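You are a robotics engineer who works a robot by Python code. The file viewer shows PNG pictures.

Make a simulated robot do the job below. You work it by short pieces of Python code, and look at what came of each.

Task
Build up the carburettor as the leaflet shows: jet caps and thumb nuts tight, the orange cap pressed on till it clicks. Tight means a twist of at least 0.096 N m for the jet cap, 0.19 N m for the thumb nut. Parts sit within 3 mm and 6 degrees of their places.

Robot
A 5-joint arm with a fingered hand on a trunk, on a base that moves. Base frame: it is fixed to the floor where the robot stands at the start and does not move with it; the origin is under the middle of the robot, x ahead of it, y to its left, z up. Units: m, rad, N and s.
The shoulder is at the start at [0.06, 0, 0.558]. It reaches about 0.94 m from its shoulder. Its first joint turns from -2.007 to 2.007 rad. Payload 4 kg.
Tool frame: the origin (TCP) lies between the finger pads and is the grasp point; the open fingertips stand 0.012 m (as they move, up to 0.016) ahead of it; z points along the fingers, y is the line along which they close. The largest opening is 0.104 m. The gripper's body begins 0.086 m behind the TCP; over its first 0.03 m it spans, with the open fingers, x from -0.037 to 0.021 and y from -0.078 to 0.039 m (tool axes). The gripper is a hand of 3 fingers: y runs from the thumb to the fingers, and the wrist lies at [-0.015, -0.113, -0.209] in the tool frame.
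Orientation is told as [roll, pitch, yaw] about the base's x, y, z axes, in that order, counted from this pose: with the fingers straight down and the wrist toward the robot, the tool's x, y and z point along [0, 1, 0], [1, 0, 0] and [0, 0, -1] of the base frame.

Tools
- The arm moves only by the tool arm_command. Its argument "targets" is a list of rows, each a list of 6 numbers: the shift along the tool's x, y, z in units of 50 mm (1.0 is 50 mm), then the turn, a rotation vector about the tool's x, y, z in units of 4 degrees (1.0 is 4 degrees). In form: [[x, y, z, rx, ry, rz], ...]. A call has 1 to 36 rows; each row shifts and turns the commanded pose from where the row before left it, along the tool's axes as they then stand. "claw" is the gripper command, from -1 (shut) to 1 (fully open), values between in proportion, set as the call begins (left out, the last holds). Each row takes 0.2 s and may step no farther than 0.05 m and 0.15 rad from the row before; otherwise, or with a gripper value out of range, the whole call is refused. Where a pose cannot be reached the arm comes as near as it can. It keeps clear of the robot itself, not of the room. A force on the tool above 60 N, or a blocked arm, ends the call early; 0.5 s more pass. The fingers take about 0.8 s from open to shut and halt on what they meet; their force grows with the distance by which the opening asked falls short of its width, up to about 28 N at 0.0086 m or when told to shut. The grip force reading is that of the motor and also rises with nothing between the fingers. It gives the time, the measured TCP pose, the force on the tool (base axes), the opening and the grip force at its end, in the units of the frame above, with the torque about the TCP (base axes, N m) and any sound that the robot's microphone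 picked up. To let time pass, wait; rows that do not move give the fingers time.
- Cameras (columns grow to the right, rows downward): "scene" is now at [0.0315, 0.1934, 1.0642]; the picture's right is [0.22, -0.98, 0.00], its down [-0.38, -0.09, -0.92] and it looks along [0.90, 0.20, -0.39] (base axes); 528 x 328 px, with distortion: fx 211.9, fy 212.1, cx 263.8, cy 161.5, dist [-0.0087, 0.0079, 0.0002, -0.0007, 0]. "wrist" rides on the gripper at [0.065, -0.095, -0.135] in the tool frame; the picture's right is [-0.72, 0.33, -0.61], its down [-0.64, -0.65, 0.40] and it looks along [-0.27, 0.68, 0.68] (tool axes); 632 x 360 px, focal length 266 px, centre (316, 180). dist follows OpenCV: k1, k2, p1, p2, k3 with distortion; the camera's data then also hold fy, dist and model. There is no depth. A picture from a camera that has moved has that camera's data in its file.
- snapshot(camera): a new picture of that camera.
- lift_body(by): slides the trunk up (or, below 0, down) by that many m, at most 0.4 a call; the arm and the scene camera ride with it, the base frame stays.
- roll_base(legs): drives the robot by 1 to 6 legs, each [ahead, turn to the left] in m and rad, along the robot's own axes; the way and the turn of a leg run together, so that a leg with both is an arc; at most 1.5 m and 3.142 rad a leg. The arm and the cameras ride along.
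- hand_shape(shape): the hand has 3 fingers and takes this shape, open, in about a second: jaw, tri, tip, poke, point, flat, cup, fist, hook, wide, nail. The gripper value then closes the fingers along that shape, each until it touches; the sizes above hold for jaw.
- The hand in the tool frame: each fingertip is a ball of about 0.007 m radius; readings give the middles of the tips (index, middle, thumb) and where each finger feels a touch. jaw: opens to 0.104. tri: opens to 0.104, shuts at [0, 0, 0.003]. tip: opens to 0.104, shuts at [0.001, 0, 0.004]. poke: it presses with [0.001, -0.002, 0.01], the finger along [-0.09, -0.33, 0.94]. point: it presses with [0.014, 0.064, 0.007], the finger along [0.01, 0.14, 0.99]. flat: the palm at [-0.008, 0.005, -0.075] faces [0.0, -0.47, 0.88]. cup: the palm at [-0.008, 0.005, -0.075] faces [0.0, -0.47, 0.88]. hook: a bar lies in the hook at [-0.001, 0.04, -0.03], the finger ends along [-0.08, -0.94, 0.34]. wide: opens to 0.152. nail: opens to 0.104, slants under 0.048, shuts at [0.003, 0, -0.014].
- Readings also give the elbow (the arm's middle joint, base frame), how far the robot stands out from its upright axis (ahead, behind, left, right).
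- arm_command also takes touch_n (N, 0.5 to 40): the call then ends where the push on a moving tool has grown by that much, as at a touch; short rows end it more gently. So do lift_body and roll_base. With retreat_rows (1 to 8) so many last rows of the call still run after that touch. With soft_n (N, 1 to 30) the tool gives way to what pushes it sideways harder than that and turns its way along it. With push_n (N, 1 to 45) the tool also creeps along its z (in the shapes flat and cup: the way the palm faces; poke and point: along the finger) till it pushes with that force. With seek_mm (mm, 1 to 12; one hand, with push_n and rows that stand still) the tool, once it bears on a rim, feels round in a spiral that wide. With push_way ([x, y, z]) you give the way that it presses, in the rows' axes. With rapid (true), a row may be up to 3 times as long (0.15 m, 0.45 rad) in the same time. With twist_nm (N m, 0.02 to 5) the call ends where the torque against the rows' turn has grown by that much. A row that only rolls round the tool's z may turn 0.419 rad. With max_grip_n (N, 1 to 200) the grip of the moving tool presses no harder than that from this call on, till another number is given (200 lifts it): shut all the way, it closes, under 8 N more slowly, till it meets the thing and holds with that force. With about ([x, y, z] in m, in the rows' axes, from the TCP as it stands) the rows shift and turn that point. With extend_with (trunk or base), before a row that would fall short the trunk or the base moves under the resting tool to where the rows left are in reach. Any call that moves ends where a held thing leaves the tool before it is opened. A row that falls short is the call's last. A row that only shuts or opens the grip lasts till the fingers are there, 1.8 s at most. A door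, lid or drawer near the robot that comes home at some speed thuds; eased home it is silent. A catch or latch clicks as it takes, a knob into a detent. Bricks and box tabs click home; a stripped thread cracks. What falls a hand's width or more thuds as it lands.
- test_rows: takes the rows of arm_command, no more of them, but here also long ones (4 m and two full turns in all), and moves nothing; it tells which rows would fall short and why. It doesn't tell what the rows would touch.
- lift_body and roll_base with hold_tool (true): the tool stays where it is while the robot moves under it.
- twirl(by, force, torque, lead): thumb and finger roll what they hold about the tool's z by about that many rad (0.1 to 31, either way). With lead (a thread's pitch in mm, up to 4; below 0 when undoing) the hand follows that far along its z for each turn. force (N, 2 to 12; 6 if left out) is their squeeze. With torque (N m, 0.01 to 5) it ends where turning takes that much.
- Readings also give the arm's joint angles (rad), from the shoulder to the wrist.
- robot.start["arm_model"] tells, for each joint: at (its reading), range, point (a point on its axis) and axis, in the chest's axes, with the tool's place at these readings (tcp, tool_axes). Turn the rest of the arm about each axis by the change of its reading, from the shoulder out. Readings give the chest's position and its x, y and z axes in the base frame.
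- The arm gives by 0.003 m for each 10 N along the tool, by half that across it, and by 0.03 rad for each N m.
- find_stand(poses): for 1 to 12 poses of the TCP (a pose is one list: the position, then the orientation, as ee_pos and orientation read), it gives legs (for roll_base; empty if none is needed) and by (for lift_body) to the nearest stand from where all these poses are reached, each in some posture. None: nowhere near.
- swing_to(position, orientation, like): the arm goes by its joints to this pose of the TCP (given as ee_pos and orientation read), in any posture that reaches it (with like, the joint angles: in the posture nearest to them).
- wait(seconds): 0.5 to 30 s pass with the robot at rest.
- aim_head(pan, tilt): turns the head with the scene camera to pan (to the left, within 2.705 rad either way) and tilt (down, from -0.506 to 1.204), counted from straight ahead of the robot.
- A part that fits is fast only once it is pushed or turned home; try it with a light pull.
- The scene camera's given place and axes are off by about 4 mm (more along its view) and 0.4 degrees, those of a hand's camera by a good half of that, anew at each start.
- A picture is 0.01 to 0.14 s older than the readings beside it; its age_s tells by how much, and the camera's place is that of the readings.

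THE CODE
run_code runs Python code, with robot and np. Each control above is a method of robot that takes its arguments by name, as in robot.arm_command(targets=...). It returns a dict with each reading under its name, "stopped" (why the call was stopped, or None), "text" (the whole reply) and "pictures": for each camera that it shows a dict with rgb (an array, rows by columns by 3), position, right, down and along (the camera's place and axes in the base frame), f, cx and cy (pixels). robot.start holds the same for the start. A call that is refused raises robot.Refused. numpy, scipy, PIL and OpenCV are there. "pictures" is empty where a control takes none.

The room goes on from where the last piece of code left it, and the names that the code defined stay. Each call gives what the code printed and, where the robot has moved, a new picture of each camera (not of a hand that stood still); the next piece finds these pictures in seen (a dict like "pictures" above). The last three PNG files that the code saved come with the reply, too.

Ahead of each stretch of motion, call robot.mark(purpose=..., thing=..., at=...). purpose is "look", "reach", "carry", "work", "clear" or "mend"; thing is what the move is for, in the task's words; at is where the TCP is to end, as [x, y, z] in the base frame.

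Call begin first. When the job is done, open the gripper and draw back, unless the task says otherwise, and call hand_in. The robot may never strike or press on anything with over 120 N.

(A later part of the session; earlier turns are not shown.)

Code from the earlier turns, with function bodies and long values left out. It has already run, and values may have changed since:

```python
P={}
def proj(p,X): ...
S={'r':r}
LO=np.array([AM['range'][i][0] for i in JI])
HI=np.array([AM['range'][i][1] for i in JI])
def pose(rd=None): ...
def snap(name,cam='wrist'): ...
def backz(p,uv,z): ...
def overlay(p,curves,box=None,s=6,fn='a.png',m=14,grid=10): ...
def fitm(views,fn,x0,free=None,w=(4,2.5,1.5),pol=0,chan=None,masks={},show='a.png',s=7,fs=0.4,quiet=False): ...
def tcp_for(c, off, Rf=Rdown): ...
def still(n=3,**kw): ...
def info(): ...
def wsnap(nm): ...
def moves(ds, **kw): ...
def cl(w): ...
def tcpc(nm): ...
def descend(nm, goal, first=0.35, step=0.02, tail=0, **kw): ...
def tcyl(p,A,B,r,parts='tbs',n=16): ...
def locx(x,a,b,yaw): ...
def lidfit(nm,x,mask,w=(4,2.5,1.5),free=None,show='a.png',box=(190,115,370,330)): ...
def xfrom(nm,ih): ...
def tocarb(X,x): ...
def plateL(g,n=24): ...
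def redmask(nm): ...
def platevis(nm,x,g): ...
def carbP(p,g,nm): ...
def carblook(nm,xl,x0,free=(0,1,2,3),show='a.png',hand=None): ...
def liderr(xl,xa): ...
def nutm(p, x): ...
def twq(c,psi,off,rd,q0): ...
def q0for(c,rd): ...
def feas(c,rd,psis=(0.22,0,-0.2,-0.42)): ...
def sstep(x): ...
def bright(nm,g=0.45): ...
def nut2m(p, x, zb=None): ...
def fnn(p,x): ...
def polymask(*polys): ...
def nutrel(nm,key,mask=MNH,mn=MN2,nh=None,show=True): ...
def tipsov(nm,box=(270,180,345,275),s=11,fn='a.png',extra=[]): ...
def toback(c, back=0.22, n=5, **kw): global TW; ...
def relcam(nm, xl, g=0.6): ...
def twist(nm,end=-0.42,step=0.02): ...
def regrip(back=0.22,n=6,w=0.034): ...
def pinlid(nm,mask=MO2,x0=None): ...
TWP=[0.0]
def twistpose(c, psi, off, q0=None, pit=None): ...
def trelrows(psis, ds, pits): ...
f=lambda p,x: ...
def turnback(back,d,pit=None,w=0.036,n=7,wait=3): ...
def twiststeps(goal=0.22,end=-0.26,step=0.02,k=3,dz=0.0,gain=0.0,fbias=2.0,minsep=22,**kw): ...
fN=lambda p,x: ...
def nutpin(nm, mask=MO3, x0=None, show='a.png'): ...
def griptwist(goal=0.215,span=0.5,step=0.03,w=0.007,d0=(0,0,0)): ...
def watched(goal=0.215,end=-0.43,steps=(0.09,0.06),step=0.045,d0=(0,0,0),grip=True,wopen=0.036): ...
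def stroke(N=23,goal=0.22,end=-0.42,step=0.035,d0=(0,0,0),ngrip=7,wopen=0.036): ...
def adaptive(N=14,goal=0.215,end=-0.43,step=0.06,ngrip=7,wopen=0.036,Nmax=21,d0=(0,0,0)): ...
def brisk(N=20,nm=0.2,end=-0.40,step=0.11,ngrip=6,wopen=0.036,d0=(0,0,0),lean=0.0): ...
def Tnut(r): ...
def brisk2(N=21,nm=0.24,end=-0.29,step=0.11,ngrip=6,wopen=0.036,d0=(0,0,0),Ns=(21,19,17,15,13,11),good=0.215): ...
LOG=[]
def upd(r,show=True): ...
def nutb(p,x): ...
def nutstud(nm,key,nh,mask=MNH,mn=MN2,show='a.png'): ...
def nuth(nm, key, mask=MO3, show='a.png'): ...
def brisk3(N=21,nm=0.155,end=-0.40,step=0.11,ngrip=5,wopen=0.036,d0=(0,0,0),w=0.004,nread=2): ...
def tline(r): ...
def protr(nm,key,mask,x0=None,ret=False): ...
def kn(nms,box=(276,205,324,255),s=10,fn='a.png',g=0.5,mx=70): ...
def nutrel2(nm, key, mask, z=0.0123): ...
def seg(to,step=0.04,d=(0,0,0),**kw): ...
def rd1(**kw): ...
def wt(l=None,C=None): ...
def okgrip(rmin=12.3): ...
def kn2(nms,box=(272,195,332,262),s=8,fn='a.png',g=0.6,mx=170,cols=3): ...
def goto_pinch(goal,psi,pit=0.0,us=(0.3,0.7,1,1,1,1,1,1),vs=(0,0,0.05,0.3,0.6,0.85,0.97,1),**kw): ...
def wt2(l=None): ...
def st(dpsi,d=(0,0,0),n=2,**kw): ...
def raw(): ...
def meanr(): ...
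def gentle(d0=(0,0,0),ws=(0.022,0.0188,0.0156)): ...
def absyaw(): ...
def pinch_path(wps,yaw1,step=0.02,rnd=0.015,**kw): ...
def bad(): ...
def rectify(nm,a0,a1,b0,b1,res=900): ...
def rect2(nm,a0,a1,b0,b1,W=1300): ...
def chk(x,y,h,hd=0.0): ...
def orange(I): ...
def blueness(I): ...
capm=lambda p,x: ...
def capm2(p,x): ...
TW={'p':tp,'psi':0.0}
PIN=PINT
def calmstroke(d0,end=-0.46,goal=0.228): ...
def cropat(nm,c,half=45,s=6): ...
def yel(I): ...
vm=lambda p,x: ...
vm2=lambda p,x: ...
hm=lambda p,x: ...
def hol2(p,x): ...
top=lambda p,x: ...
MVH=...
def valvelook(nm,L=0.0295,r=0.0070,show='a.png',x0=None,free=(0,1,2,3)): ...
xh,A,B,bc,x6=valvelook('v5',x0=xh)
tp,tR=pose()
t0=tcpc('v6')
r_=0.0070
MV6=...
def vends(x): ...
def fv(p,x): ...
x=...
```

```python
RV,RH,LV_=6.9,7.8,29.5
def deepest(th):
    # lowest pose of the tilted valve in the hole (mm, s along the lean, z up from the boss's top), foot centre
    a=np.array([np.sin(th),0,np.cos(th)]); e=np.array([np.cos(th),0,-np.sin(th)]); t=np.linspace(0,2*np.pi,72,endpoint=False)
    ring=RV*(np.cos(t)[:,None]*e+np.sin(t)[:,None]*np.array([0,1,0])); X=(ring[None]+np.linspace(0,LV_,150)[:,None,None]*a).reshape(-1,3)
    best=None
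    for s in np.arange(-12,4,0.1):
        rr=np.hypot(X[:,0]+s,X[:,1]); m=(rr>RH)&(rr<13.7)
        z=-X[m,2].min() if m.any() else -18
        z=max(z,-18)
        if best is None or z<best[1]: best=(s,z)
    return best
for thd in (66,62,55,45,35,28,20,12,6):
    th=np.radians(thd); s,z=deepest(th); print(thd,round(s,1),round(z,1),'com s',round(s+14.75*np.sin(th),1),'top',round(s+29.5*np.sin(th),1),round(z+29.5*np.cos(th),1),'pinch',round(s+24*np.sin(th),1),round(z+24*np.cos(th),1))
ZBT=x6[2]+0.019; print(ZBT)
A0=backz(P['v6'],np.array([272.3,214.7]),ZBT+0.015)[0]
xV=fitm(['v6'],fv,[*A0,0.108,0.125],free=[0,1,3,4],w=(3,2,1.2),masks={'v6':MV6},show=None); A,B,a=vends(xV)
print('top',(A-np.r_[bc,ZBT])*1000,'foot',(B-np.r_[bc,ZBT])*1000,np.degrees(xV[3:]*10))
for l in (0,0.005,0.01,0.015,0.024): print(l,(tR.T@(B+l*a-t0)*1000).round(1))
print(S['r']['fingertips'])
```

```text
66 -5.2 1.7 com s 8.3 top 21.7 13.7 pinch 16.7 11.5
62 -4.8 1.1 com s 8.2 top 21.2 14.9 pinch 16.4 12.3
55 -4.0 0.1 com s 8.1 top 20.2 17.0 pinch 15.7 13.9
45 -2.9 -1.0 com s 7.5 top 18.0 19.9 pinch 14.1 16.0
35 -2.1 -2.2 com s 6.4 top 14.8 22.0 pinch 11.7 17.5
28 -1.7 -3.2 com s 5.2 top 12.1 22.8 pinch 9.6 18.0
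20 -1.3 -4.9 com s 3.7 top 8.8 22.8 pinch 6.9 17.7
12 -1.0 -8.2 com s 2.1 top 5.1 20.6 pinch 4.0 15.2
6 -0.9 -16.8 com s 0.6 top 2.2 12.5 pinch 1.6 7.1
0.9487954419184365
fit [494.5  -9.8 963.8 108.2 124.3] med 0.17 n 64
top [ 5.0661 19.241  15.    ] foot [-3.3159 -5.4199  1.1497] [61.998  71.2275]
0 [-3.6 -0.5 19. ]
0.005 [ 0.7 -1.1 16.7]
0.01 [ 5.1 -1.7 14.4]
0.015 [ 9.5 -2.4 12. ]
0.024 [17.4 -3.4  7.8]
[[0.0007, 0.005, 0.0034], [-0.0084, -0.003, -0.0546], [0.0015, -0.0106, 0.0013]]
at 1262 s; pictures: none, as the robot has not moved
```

```python
import inspect
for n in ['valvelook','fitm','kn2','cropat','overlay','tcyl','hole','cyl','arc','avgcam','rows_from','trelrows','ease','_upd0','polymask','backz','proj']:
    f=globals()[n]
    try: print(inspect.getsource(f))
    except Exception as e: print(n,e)
wsnap('w0'); snap('w0s','scene')
from PIL import Image
Image.fromarray(P['w0']['rgb']).resize((1264,720),Image.LANCZOS).save('a.png')
print(MV6, MVH)
```

```text
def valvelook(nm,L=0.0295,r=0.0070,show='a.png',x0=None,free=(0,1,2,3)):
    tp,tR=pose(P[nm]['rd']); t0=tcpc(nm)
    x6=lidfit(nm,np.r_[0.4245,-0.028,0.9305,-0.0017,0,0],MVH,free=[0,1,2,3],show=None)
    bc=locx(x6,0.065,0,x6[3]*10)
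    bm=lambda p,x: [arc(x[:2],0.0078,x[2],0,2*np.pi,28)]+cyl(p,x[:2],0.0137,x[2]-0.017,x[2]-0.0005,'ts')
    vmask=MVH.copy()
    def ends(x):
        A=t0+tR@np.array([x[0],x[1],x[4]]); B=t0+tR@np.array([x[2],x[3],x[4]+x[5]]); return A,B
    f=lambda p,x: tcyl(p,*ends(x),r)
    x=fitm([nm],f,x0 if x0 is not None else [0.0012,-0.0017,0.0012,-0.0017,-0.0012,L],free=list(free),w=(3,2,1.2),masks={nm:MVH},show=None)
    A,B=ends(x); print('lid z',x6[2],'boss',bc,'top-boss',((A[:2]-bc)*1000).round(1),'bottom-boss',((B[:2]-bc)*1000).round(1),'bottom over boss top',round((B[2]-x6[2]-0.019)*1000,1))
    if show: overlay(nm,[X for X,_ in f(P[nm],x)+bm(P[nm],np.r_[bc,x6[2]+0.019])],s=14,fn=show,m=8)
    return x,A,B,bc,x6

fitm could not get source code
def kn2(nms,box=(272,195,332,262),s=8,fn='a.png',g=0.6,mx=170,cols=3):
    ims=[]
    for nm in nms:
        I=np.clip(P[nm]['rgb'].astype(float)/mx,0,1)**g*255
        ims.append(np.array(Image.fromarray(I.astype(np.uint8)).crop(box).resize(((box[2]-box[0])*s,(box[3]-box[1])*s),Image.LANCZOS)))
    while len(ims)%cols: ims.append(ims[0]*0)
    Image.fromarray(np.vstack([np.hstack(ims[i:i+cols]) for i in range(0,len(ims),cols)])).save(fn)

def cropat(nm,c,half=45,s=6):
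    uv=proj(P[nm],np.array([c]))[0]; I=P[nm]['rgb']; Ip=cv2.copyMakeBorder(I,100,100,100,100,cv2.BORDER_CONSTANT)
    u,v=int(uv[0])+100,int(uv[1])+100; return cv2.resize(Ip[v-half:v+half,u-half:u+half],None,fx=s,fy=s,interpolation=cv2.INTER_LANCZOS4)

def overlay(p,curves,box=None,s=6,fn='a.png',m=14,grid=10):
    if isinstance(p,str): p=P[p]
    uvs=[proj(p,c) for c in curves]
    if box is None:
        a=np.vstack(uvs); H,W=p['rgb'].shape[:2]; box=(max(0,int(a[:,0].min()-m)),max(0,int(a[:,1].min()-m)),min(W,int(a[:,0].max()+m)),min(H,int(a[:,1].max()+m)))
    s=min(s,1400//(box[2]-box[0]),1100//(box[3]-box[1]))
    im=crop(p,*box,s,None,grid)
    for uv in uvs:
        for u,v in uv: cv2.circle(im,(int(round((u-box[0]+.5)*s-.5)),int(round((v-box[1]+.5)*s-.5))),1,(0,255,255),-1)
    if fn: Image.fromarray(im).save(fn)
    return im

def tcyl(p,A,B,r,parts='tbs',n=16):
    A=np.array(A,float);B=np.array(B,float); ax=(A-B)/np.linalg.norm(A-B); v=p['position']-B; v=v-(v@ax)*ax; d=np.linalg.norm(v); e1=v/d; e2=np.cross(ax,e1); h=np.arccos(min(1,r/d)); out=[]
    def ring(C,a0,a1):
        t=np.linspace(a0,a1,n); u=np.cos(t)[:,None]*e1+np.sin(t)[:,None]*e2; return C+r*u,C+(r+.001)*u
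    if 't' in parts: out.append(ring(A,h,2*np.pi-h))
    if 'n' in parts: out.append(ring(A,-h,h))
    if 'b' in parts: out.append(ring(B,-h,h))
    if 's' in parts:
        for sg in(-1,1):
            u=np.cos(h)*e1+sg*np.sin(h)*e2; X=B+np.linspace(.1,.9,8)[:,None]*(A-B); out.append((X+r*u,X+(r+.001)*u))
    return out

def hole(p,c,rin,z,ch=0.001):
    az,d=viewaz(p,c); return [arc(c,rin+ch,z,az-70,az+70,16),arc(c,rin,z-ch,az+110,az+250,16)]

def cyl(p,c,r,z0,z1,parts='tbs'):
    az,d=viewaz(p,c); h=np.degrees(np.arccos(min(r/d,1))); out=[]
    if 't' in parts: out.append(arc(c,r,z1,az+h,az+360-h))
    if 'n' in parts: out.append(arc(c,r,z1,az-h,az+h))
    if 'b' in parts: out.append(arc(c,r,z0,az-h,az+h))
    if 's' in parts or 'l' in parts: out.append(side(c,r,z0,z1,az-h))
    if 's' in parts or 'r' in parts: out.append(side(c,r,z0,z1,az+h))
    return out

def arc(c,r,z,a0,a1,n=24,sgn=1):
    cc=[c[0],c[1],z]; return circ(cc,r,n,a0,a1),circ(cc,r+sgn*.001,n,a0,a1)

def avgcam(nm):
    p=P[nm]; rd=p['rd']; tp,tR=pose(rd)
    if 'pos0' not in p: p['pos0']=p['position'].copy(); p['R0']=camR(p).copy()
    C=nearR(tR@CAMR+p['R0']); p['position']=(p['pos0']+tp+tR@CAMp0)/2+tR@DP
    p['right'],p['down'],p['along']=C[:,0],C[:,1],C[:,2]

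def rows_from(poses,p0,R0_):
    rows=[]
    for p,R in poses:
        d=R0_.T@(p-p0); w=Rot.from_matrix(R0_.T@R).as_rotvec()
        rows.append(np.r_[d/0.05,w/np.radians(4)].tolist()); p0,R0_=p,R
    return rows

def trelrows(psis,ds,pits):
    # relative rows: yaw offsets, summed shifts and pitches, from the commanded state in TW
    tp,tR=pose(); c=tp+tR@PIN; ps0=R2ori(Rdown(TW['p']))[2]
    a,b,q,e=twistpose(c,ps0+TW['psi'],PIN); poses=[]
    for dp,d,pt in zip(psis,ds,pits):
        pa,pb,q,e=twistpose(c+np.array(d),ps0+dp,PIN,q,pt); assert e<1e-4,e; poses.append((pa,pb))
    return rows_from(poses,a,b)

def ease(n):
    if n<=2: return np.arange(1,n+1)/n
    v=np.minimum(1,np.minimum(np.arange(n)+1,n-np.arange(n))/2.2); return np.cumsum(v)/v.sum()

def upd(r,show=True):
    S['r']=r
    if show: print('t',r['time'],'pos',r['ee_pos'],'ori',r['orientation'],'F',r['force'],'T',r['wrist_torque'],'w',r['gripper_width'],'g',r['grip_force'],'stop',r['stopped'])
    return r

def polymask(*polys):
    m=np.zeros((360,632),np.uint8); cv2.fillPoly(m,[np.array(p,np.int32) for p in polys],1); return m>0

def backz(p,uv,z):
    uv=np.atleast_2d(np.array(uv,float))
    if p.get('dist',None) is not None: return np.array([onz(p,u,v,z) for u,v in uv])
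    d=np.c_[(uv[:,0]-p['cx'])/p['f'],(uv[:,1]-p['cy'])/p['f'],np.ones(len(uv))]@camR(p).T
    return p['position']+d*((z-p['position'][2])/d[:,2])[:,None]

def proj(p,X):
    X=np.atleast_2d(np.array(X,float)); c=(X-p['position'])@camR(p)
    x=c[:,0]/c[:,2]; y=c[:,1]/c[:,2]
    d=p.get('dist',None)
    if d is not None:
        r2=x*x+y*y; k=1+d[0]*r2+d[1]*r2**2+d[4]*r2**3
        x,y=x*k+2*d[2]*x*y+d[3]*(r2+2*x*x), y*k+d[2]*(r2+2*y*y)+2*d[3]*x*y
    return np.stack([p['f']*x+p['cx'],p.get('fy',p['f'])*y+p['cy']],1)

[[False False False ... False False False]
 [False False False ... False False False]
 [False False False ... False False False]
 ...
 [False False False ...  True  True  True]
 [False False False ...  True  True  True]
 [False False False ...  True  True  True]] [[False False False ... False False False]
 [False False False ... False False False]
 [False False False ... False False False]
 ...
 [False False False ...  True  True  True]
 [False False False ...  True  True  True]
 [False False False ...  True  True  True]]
at 1262 s; pictures: a.png
```

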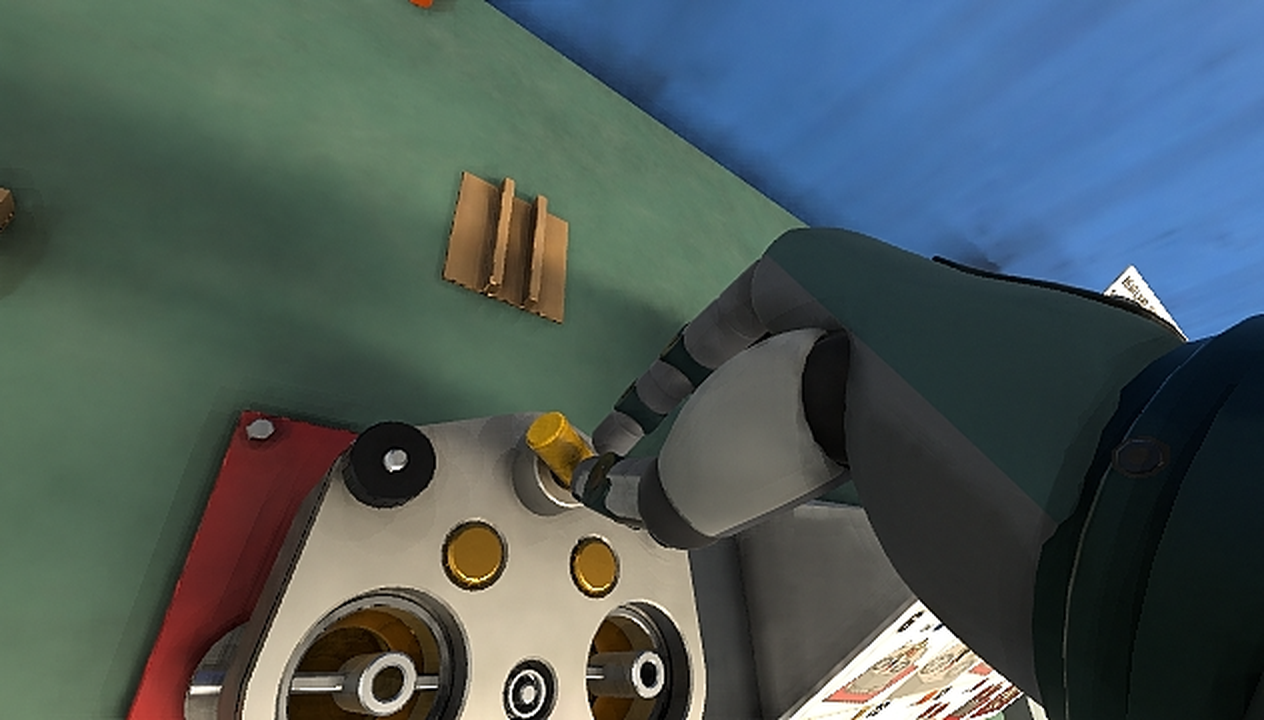

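```python
kn2(['v6','w0'],box=(245,190,335,270),s=8,cols=2,mx=220,g=0.7)
im=cropat('w0s',[0.4894,-0.0291,0.95],half=30,s=14); Image.fromarray(im).save('b.png')
x=fitm(['w0'],fv,xV,masks={'w0':MV6},show='c.png')
print(x, vends(x))
```

```text
fit [492.3  -7.3 968.3 111.6 123.8] med 0.17 n 62
[ 0.4923 -0.0073  0.9683  0.1116  0.1238] (array([ 0.4923, -0.0073,  0.9683]), array([ 0.4836, -0.0323,  0.9553]), array([0.2936, 0.8489, 0.4395]))
at 1262 s; pictures: a.png, b.png, c.png
```

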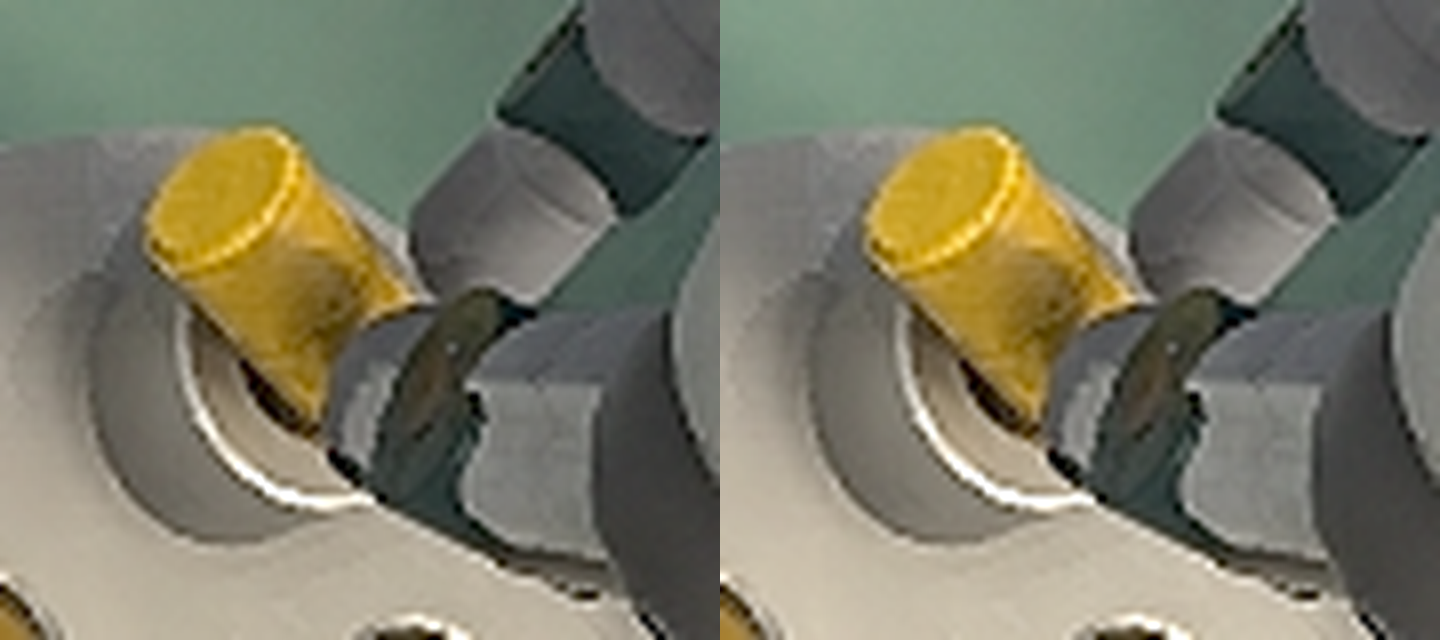

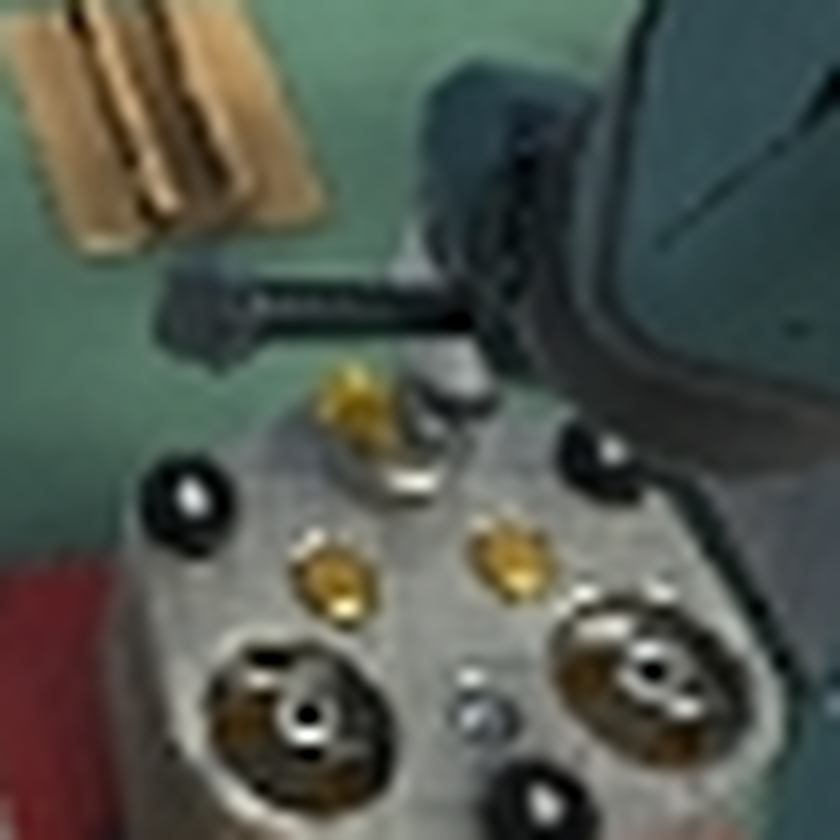

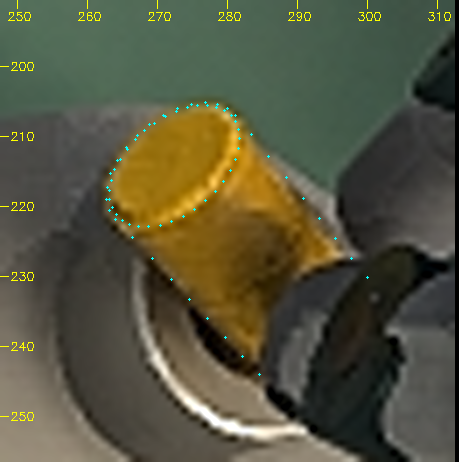

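```python
print(r_)
robot.mark(purpose='mend',thing='needle valve',at=[0.4946,-0.0140,0.9648])
r=still(3,claw=cl(0.030))
print(r['fingertips'])
wsnap('w1')
kn2(['w0','w1'],box=(245,190,335,270),s=8,cols=2,mx=220,g=0.7)
```

```text
0.007
t 1263.4 pos [0.4886, -0.0315, 0.9682] ori [0.003, -0.004, -0.467] F [-0.2, -1.0, -0.4] T [0.03, -0.01, -0.03] w 0.0275 g 0.1 stop None
[[0.0002, 0.0218, 0.0041], [-0.0087, -0.0033, -0.0469], [-0.0011, -0.0228, 0.003]]
at 1263 s; pictures: scene, wrist, a.png
```

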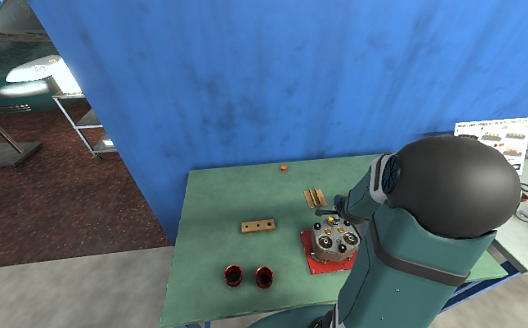

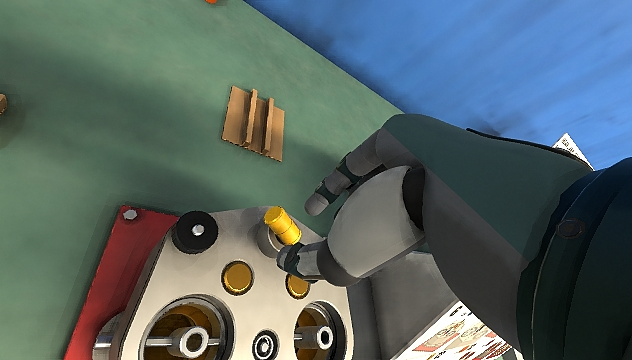

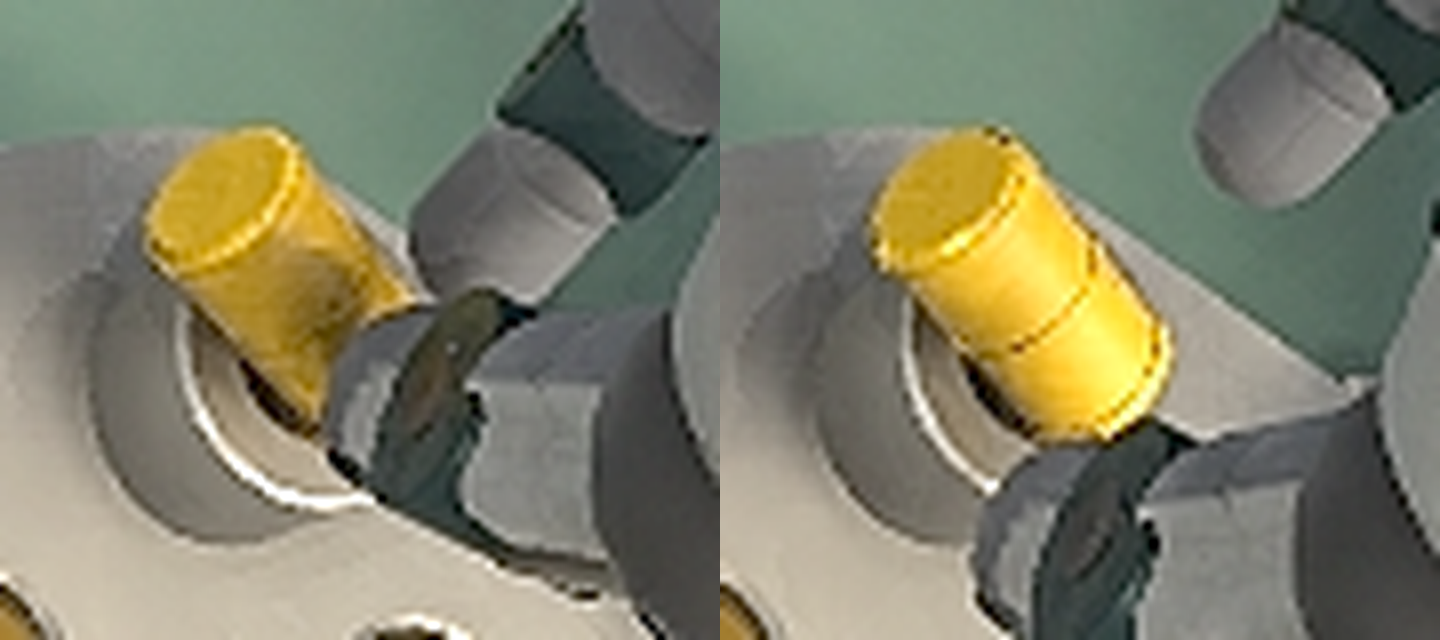

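```python
wsnap('w2'); snap('w2s','scene')
MW2=polymask([(276,252),(283,246),(294,244),(300,242),(305,246),(330,236),(340,200),(420,160),(631,160),(631,359),(350,290),(290,278),(277,265)])
def fv2(p,x):
    A,B,a=vends(x); B=A-x[5]*a; rr=x[6]; u=np.cross(a,[0,0,1.]); u/=np.linalg.norm(u); v=np.cross(a,u); t=np.linspace(0,2*np.pi,36,endpoint=False)
    return tcyl(p,A,B,rr,'tsb')
for rr in (0.0066,0.0069,0.0072):
    x=fitm(['w2'],fv2,np.r_[xV,0.0295,rr],free=[0,1,2,3,4,5],masks={'w2':MW2},show='c.png' if rr==0.0069 else None,s=14)
    A,B,a=vends(x); B=A-x[5]*a
    print(rr,(A-np.r_[bc,ZBT])*1000,(B-np.r_[bc,ZBT])*1000,np.degrees(x[3:5]*10),x[5])
im=cropat('w2s',[0.4894,-0.0291,0.95],half=20,s=20); Image.fromarray(im).save('b.png')
kn2(['w2'],box=(250,198,315,262),s=16,cols=1,mx=255,g=1)
x6=lidfit('w2',np.r_[0.4245,-0.028,0.9305,-0.0017,0,0],MW2,free=[0,1,2,3],show=None); print(x6,locx(x6,0.065,0,x6[3]*10), tcpc('w2'))
```

```text
fit [489.3  -4.3 974.8 108.  122.   24.6   6.6] med 0.18 n 44
0.0066 [-0.0763 24.7331 25.9622] [-7.5104  4.3892 14.3758] [61.8562 69.9264] 0.024563889479695955
fit [492.4  -7.6 968.6 110.4 118.   25.5   6.9] med 0.24 n 43
0.0069 [ 2.9706 21.4771 19.8394] [-5.6831  0.4603  8.3803] [63.2441 67.6205] 0.02545390074997257
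fit [495.1 -10.8 962.6 111.  119.2  26.5   7.2] med 0.16 n 43
0.0072 [ 5.7016 18.2327 13.8243] [-3.0689 -3.813   2.0429] [63.593  68.3057] 0.026490259671092146
fit [424.2 -27.9 930.4  -1.8   0.    0. ] med 0.22 n 201
yaw,roll,pitch [-1.02  0.    0.  ]
[ 0.4242 -0.0279  0.9304 -0.0018  0.      0.    ] [ 0.4892 -0.029 ] [ 0.4882 -0.0314  0.9689]
at 1263 s; pictures: c.png, b.png, a.png
```

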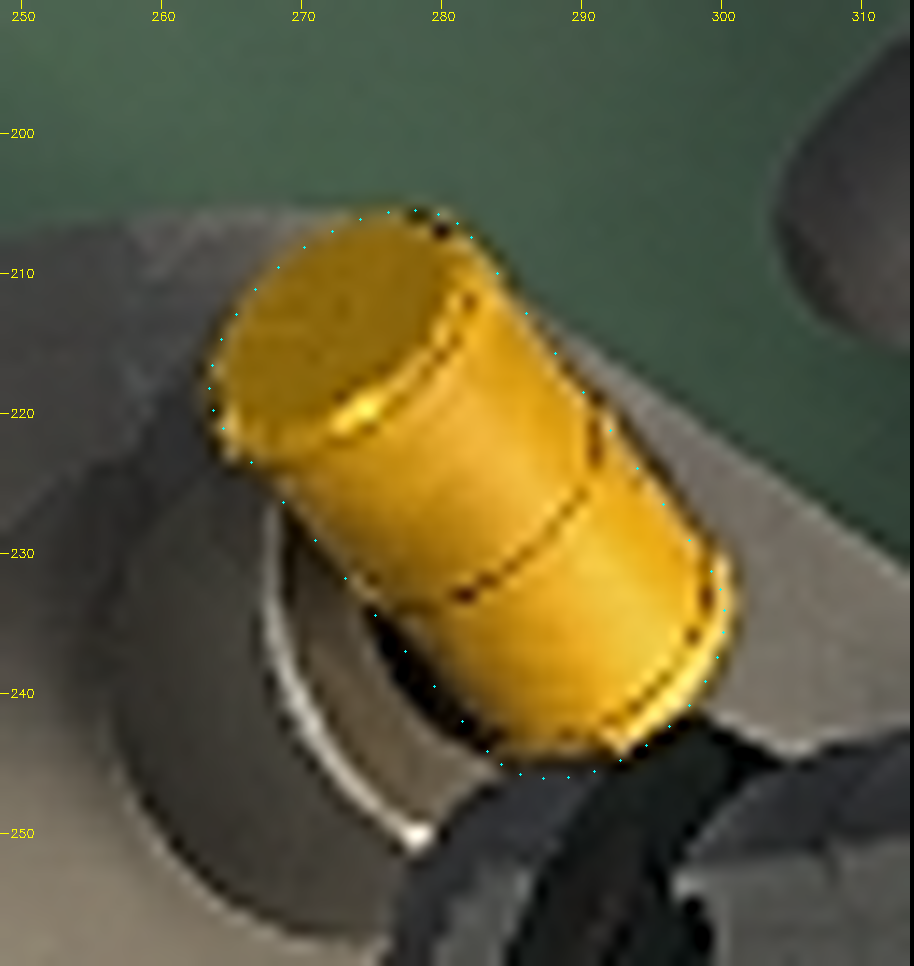

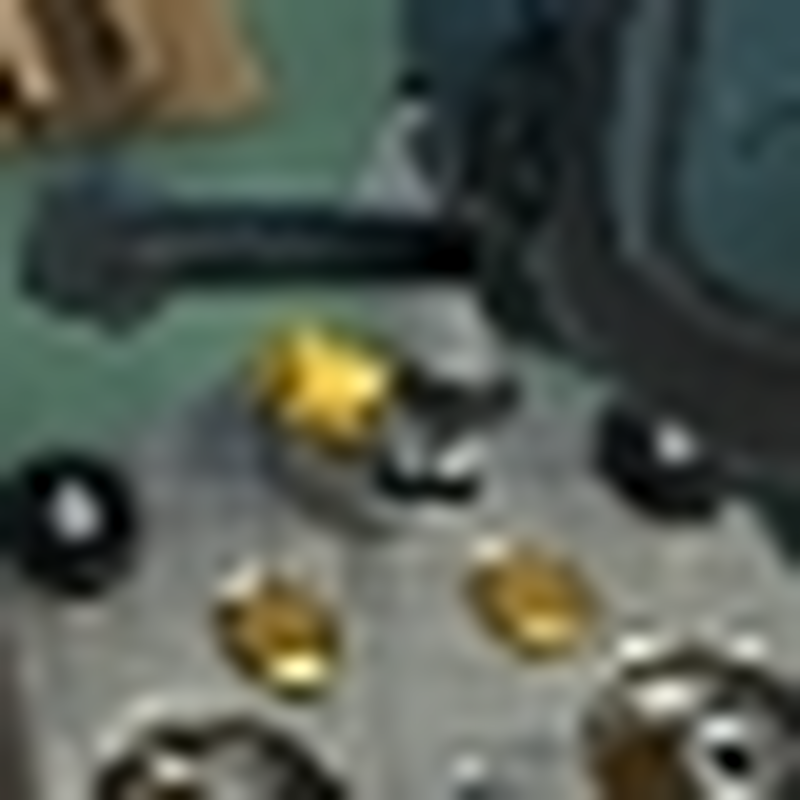

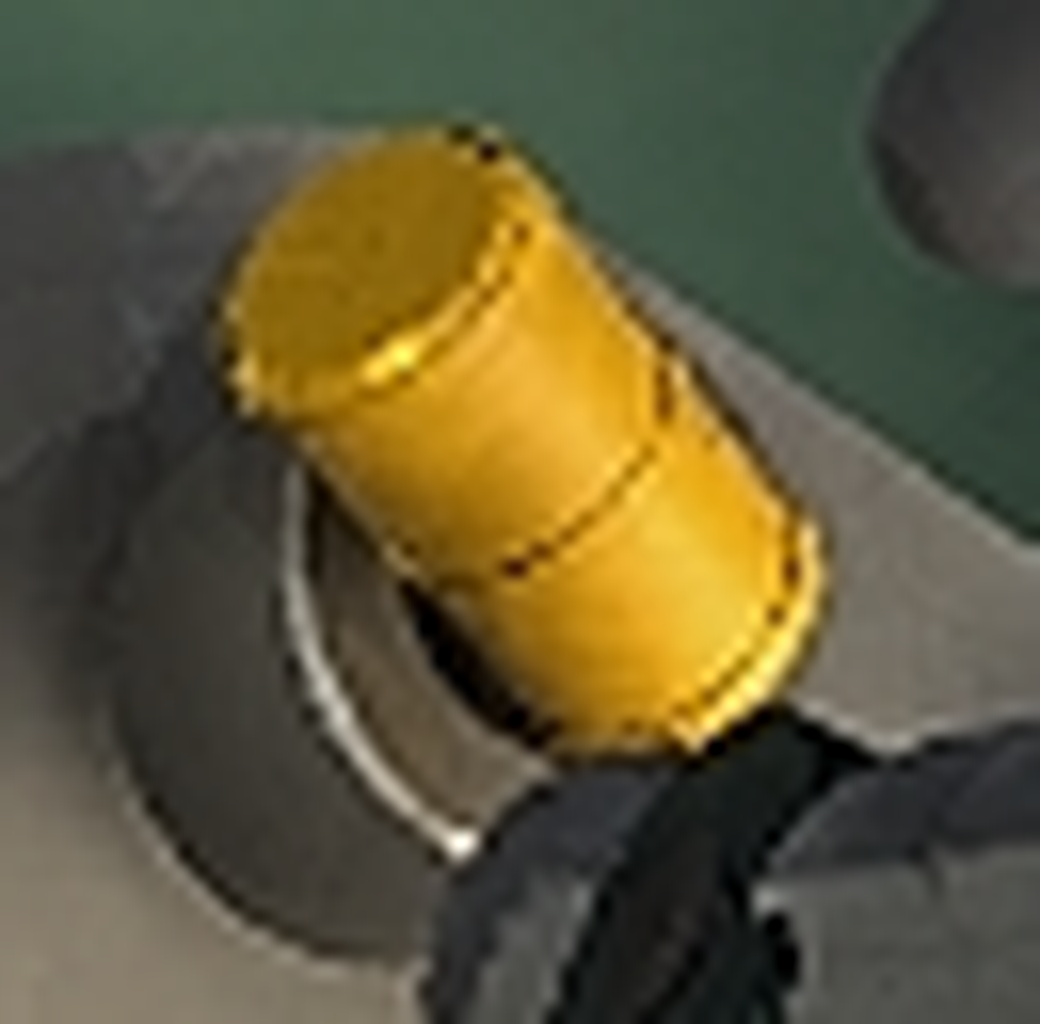

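```python
for r in LOG[-22:]:
    f=np.array(r['fingertips']); print(r['time'],r['ee_pos'],r['gripper_width'],r['grip_force'],(f[0]*1000).round(1),(f[2]*1000).round(1),round(np.linalg.norm(f[0]-f[2])*1000,1),r['force'],[ (k,r[k]) for k in r if 'touch' in k])
print(LO,HI,PIN,TWP,TW)
D=[(r['gripper_width'],np.linalg.norm(np.array(r['fingertips'][0])-np.array(r['fingertips'][2])),r['grip_force']) for r in LOG if r.get('shape')=='tip' and r['gripper_width']<0.03 and r['grip_force']<1]
print(np.round(np.array(sorted(D))*[1000,1000,1],1)[::3])
```

```text
1234.9 [0.4822, -0.0858, 0.9422] 0.0216 18.0 [ 0.4 12.6  2.7] [  2.4 -17.9   3. ] 30.6 [-0.2, 6.3, 0.1] [('touch', [[0.0011, 0.0101, 0.0033], None, [0.002, -0.0128, 0.0035]])]
1235.6 [0.4819, -0.0856, 0.9423] 0.0216 18.0 [ 0.4 12.6  2.7] [  1.1 -17.3   1.9] 29.9 [1.9, 5.7, 0.5] [('touch', [[0.0005, 0.0101, 0.0027], None, [0.0011, -0.0131, 0.0036]])]
1236.2 [0.4818, -0.0856, 0.9421] 0.0217 17.9 [ 0.4 12.6  2.7] [  1.1 -17.3   1.9] 29.9 [1.1, 6.9, 0.1] [('touch', [[0.0011, 0.0098, 0.0025], None, [0.0015, -0.0133, 0.0025]])]
1237.7 [0.4818, -0.0874, 0.9417] 0.0358 0.0 [ 0.4 23.9  4.1] [ -0.5 -25.6   2.9] 49.5 [0.5, -0.8, 1.8] []
1240.2 [0.4825, -0.0872, 0.9431] 0.0357 0.0 [ 0.4 23.9  4.1] [ -0.5 -25.6   2.9] 49.5 [-0.6, -0.4, 0.6] []
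1241.1 [0.4821, -0.0875, 0.944] 0.0249 11.7 [ 0.3 17.7  3.9] [ -0.2 -20.    3.8] 37.7 [-0.2, -1.4, 0.6] [('touch', [None, None, [0.0003, -0.0116, 0.0036]])]
1241.8 [0.4821, -0.0874, 0.9437] 0.0216 12.6 [ 2.  15.2  3. ] [ -0.3 -18.8   2.4] 34.1 [-1.2, 0.9, 0.2] [('touch', [[0.0, 0.0113, 0.0035], None, [0.0003, -0.0127, 0.0025]])]
1242.6 [0.4823, -0.0873, 0.9437] 0.021 15.1 [ 2.  15.2  3. ] [ -0.6 -18.2   2. ] 33.5 [-0.1, -0.3, 0.7] [('touch', [[0.0003, 0.0108, 0.0022], None, [0.0005, -0.0135, 0.0025]])]
1243.1 [0.4825, -0.0872, 0.9436] 0.0211 14.9 [ 2.  15.2  3. ] [ -0.6 -18.2   2. ] 33.5 [0.4, -0.5, 0.7] [('touch', [[0.0001, 0.0111, 0.0031], None, [-0.0006, -0.0129, 0.0021]])]
1244.3 [0.4826, -0.0876, 0.9435] 0.0217 14.6 [ 2.  15.2  3. ] [ -1.6 -18.5   2.6] 33.9 [-0.3, -0.1, 0.2] [('touch', [[-0.0001, 0.0114, 0.0029], None, [-0.0005, -0.0128, 0.0025]])]
1245.4 [0.4822, -0.0876, 0.9435] 0.0209 17.1 [-0.2 15.   3.1] [ -1.  -18.4   1.7] 33.4 [1.4, -0.1, 0.5] [('touch', [[-0.0004, 0.0107, 0.003], None, [-0.0001, -0.0134, 0.0023]])]
1245.8 [0.4822, -0.088, 0.9435] 0.0207 17.7 [-0.2 15.   3.1] [ -1.  -18.4   1.7] 33.4 [1.2, 1.7, -0.6] [('touch', [[-0.001, 0.011, 0.0031], None, [0.0008, -0.0132, 0.0024]])]
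1246.2 [0.4823, -0.0879, 0.9435] 0.0207 17.7 [-0.2 15.   3.1] [ -1.  -18.4   1.7] 33.4 [0.2, 0.1, -0.2] [('touch', [[-0.0005, 0.011, 0.003], None, [0.0013, -0.014, 0.0016]])]
1246.8 [0.4823, -0.0878, 0.9435] 0.0207 18.0 [-0.2 15.   3.1] [ -1.  -18.4   1.7] 33.4 [-0.3, -0.2, 0.0] [('touch', [[-0.0007, 0.0111, 0.0033], None, [0.0001, -0.0126, 0.001]])]
1248.7 [0.4824, -0.0874, 0.9434] 0.0372 0.0 [ 0.3 23.6  3.5] [ -0.6 -25.5   2.8] 49.1 [-0.7, 0.3, 0.4] []
1251.5 [0.5825, 0.1924, 0.8835] 0.0283 0.1 [ 0.3 21.2  3.8] [  0.9 -22.9   2.4] 44.1 [0.2, 0.0, -0.1] []
1253.4 [0.5831, 0.1917, 0.8492] 0.0264 0.1 [ 0.1 20.6  4.8] [  0.1 -20.    3.4] 40.6 [-0.2, 0.6, 0.2] []
1255.2 [0.5831, 0.1897, 0.8502] 0.0103 5.3 [ 2.1 10.8  4.2] [ -0.2 -14.6   2.2] 25.6 [0.2, -0.4, -0.7] [('touch', [[0.0019, 0.0052, 0.0036], None, [0.0014, -0.0085, 0.0033]])]
1258.3 [0.4915, -0.0291, 0.9885] 0.0112 4.4 [ 2.1 10.8  4.2] [ -0.2 -14.6   2.2] 25.6 [0.2, -0.5, -0.3] [('touch', [[0.0016, 0.0054, 0.0049], None, [0.0008, -0.0084, 0.003]])]
1259.3 [0.4869, -0.0316, 0.9786] 0.0112 4.6 [ 2.1 10.8  4.2] [ -0.2 -14.6   2.2] 25.6 [0.7, 0.2, 0.1] [('touch', [[0.0012, 0.0066, 0.0038], None, [0.0012, -0.008, 0.0029]])]
1261.9 [0.4885, -0.0316, 0.9683] 0.0061 3.5 [0.7 5.  3.4] [  1.5 -10.6   1.3] 15.8 [-0.2, -0.4, -0.5] []
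1263.4 [0.4886, -0.0315, 0.9682] 0.0275 0.1 [ 0.2 21.8  4.1] [ -1.1 -22.8   3. ] 44.6 [-0.2, -1.0, -0.4] []
[-1.9548 -0.3142  0.0349 -2.0071 -3.002 ] [1.9548 2.7053 2.5656 2.0071 3.002 ] [ 0.0003 -0.001   0.0037] [0.0] {'p': array([ 0.4809, -0.0866,  0.9432]), 'psi': -0.009999999999999995}
[[ 3.8 26.   0.7]
 [19.2 42.   0.1]
 [25.8 42.4  0. ]
 [27.4 43.5  0. ]
 [28.9 40.9  0.1]]
at 1263 s; pictures: none, as the robot has not moved
```

```python
BO=np.r_[bc,ZBT]; eS=np.array([np.cos(np.radians(68.3)),np.sin(np.radians(68.3)),0]); eL=np.array([eS[1],-eS[0],0])
OFFC=np.array([0.001,-0.0016,0.0033])
def sz(nm):
    tp,tR=pose(P[nm]['rd']); c=tcpc(nm)+tR@OFFC-BO; return np.round(np.array([c@eS,c@eL,c[2]])*1000,1)
def cgoal(s,l,z): return tcp_for(BO+(s*eS+l*eL+[0,0,z])/1000,OFFC)
print(sz('w2'))
g=cgoal(16.5,-0.7,6.0); print(g,g-tcpc('w2'))
robot.mark(purpose='mend',thing='needle valve',at=g.tolist())
descend('w2',g,first=0.75,step=0.004,touch_n=4)
wsnap('w3'); print(sz('w3'),S['r']['fingertips'])
kn2(['w2','w3'],box=(255,175,345,265),s=8,cols=2,mx=240,g=0.8)
```

```text
[-1.5 -1.7 16.8]
[ 0.4959 -0.015   0.9581] [ 0.0077  0.0164 -0.0108]
t 1264.8 pos [0.4969, -0.0151, 0.9591] ori [0.003, -0.001, -0.426] F [0.8, 0.4, -0.8] T [-0.02, 0.04, -0.02] w 0.0275 g 0.1 stop None
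[16.7  0.2  7.5] [[0.0002, 0.0218, 0.0041], [-0.0087, -0.0033, -0.0469], [-0.0011, -0.0228, 0.003]]
at 1265 s; pictures: scene, wrist, a.png
```

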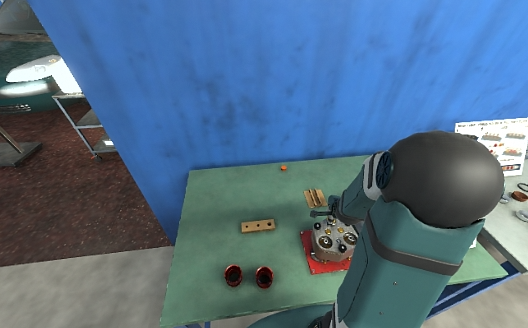

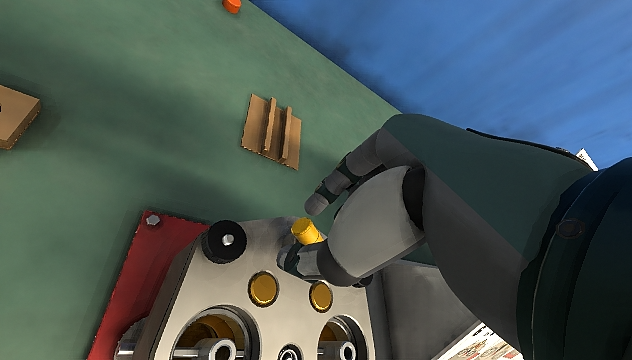

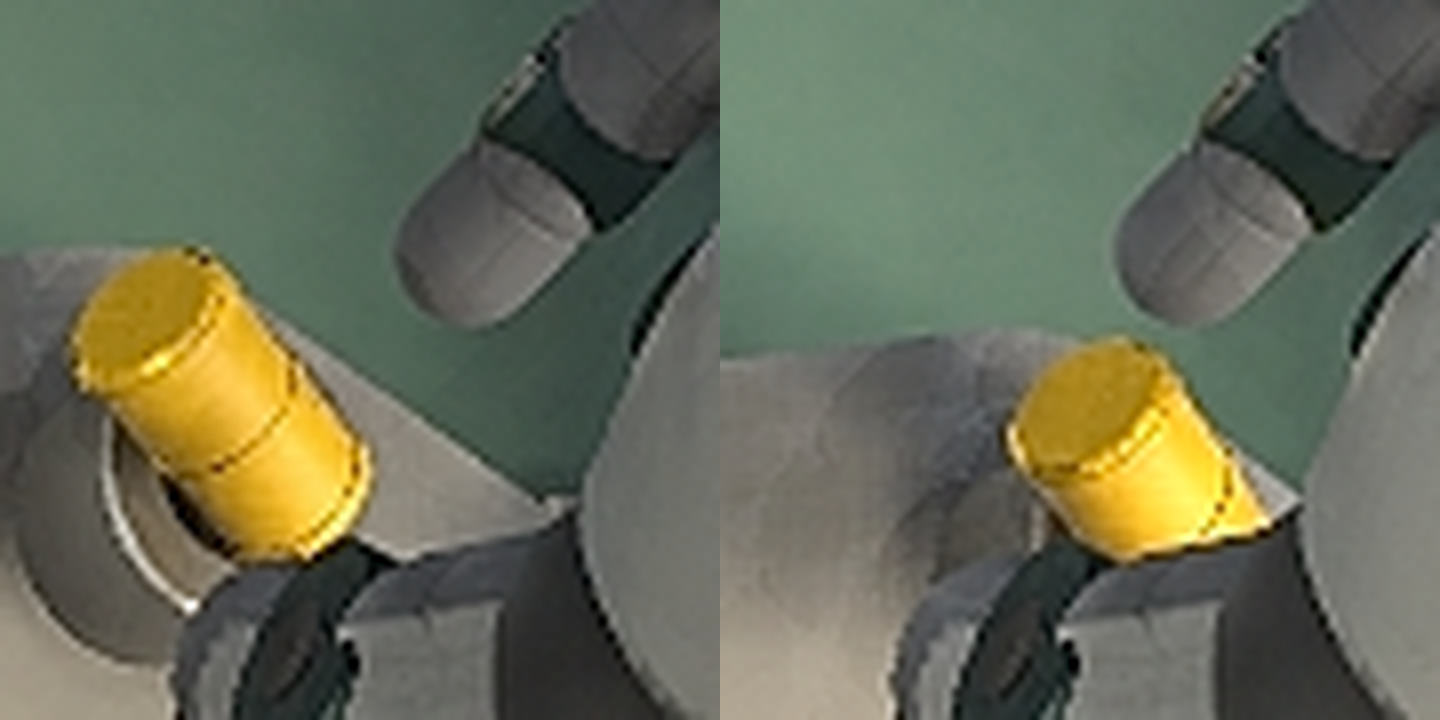

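```python
x=fitm(['w2','w3'],lambda p,x: fv2(p,x)+[fv(p,x)[-1]][:0],np.r_[0.4956,-0.0115,0.9614,0.111,0.1192,0.0265,0.0072],free=[0,1,2,3,4,5,6],masks={'w2':MW2,'w3':MW2},show='c.png',s=10)
A,B,a=vends(x); B=A-x[5]*a
print((A-BO)*1000,(B-BO)*1000,np.degrees(x[3:5]*10),x[5:])
x6=lidfit('w3',np.r_[0.4245,-0.028,0.9305,-0.0017,0,0],MW2,free=[0,1,2,3],show=None); print(x6,locx(x6,0.065,0,x6[3]*10), tcpc('w3'))
tp,tR=pose(P['w3']['rd']); t0=tcpc('w3')
print('top in tool',tR.T@(A-t0)*1000,'foot',tR.T@(B-t0)*1000)
print(proj(P['w3'],[t0+tR@np.array(f) for f in S['r']['fingertips']]))
```

```text
fit [499.1 -14.8 955.6 112.5 114.   27.3   7.7] med 0.25 n 70
[ 9.6901 14.2254  6.7974] [-0.5854 -8.1569 -4.9705] [64.4605 65.3407] [0.0273 0.0077]
fit [425.1 -27.4 930.4  -1.8   0.    0. ] med 0.23 n 162
yaw,roll,pitch [-1.03  0.    0.  ]
[ 0.4251 -0.0274  0.9304 -0.0018  0.      0.    ] [ 0.4901 -0.0286] [ 0.4968 -0.0152  0.9596]
top in tool [1.2321 1.9408 4.0137] foot [-23.4311   1.8211  15.7076]
[[311.6022 205.946 ]
 [363.5971 217.2619]
 [289.878  258.2984]]
at 1265 s; pictures: c.png
```

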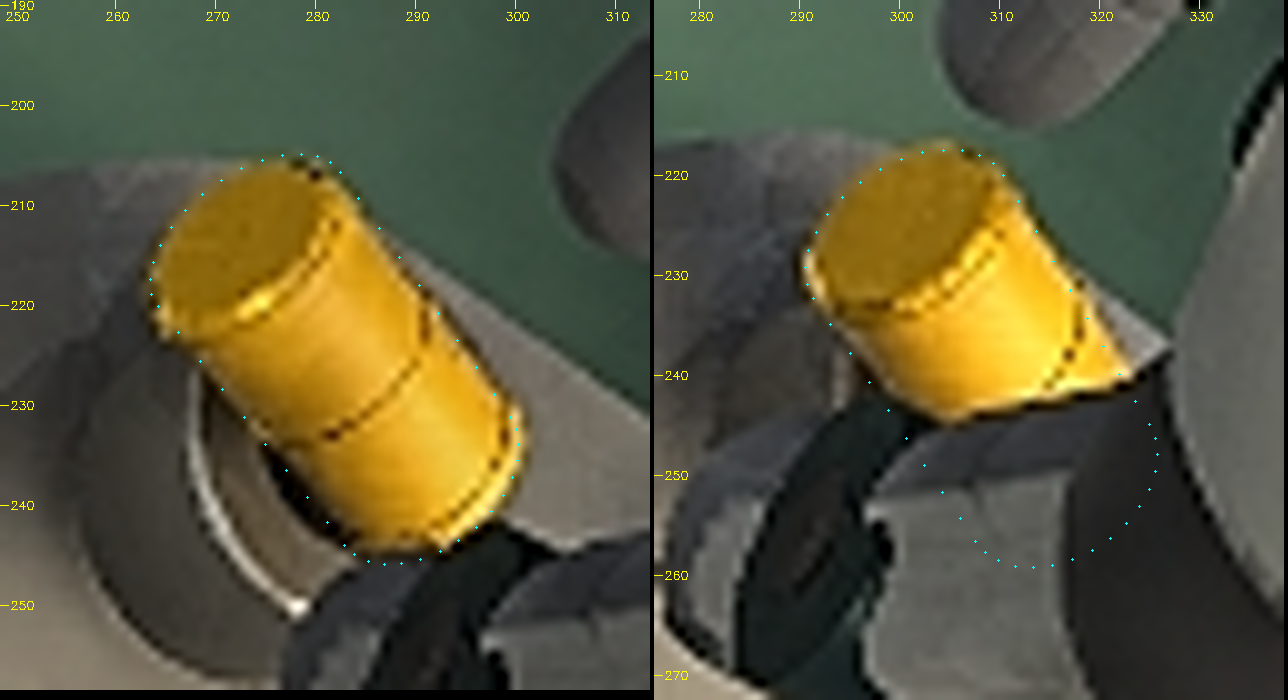

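```python
LREF=np.r_[0.4244,-0.028,0.9304,-0.0018,0,0]
def tie(nm,mask,show=None):
    x6=lidfit(nm,LREF.copy(),mask,free=[0,1,2],show=show); d=LREF[:3]-x6[:3]; P[nm]['position']=P[nm]['position']+d; return d
print(tie('w2',MW2),tie('w3',MW2)); print(tie('w2',MW2),tie('w3',MW2))
x=fitm(['w2','w3'],fv2,np.r_[0.4956,-0.0115,0.9614,0.111,0.1192,0.0265,0.0072],free=[0,1,2,3,4,5,6],masks={'w2':MW2,'w3':MW2},show='c.png',s=10)
A,B,a=vends(x); B=A-x[5]*a
print((A-BO)*1000,(B-BO)*1000,np.degrees(x[3:5]*10),x[5:],sz('w3'),locx(LREF,0.065,0,-0.018))
tp,tR=pose(P['w3']['rd']); t0=tcpc('w3')
print('top in tool',tR.T@(A-t0)*1000,'foot',tR.T@(B-t0)*1000)
```

```text
fit [424.2 -27.8 930.5  -1.8   0.    0. ] med 0.25 n 199
yaw,roll,pitch [-1.03  0.    0.  ]
fit [425.1 -27.4 930.4  -1.8   0.    0. ] med 0.25 n 160
yaw,roll,pitch [-1.03  0.    0.  ]
[ 0.0002 -0.0002 -0.0001] [-0.0007 -0.0006 -0.    ]
fit [424.4 -28.  930.4  -1.8   0.    0. ] med 0.25 n 201
yaw,roll,pitch [-1.03  0.    0.  ]
fit [424.4 -28.  930.4  -1.8   0.    0. ] med 0.25 n 160
yaw,roll,pitch [-1.03  0.    0.  ]
[ 0. -0. -0.] [-0. -0. -0.]
fit [496.5 -12.  960.2 114.8 115.7  26.1   7.3] med 0.17 n 71
[ 7.1396 17.0168 11.4505] [-2.4576 -4.8091  0.722 ] [65.7739 66.264 ] [0.0261 0.0073] [16.  -0.2  7.5] [ 0.4894 -0.0292]
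top in tool [ 3.5237 -1.1549 -0.6714] foot [-20.3495  -0.886    9.9858]
at 1265 s; pictures: c.png
```

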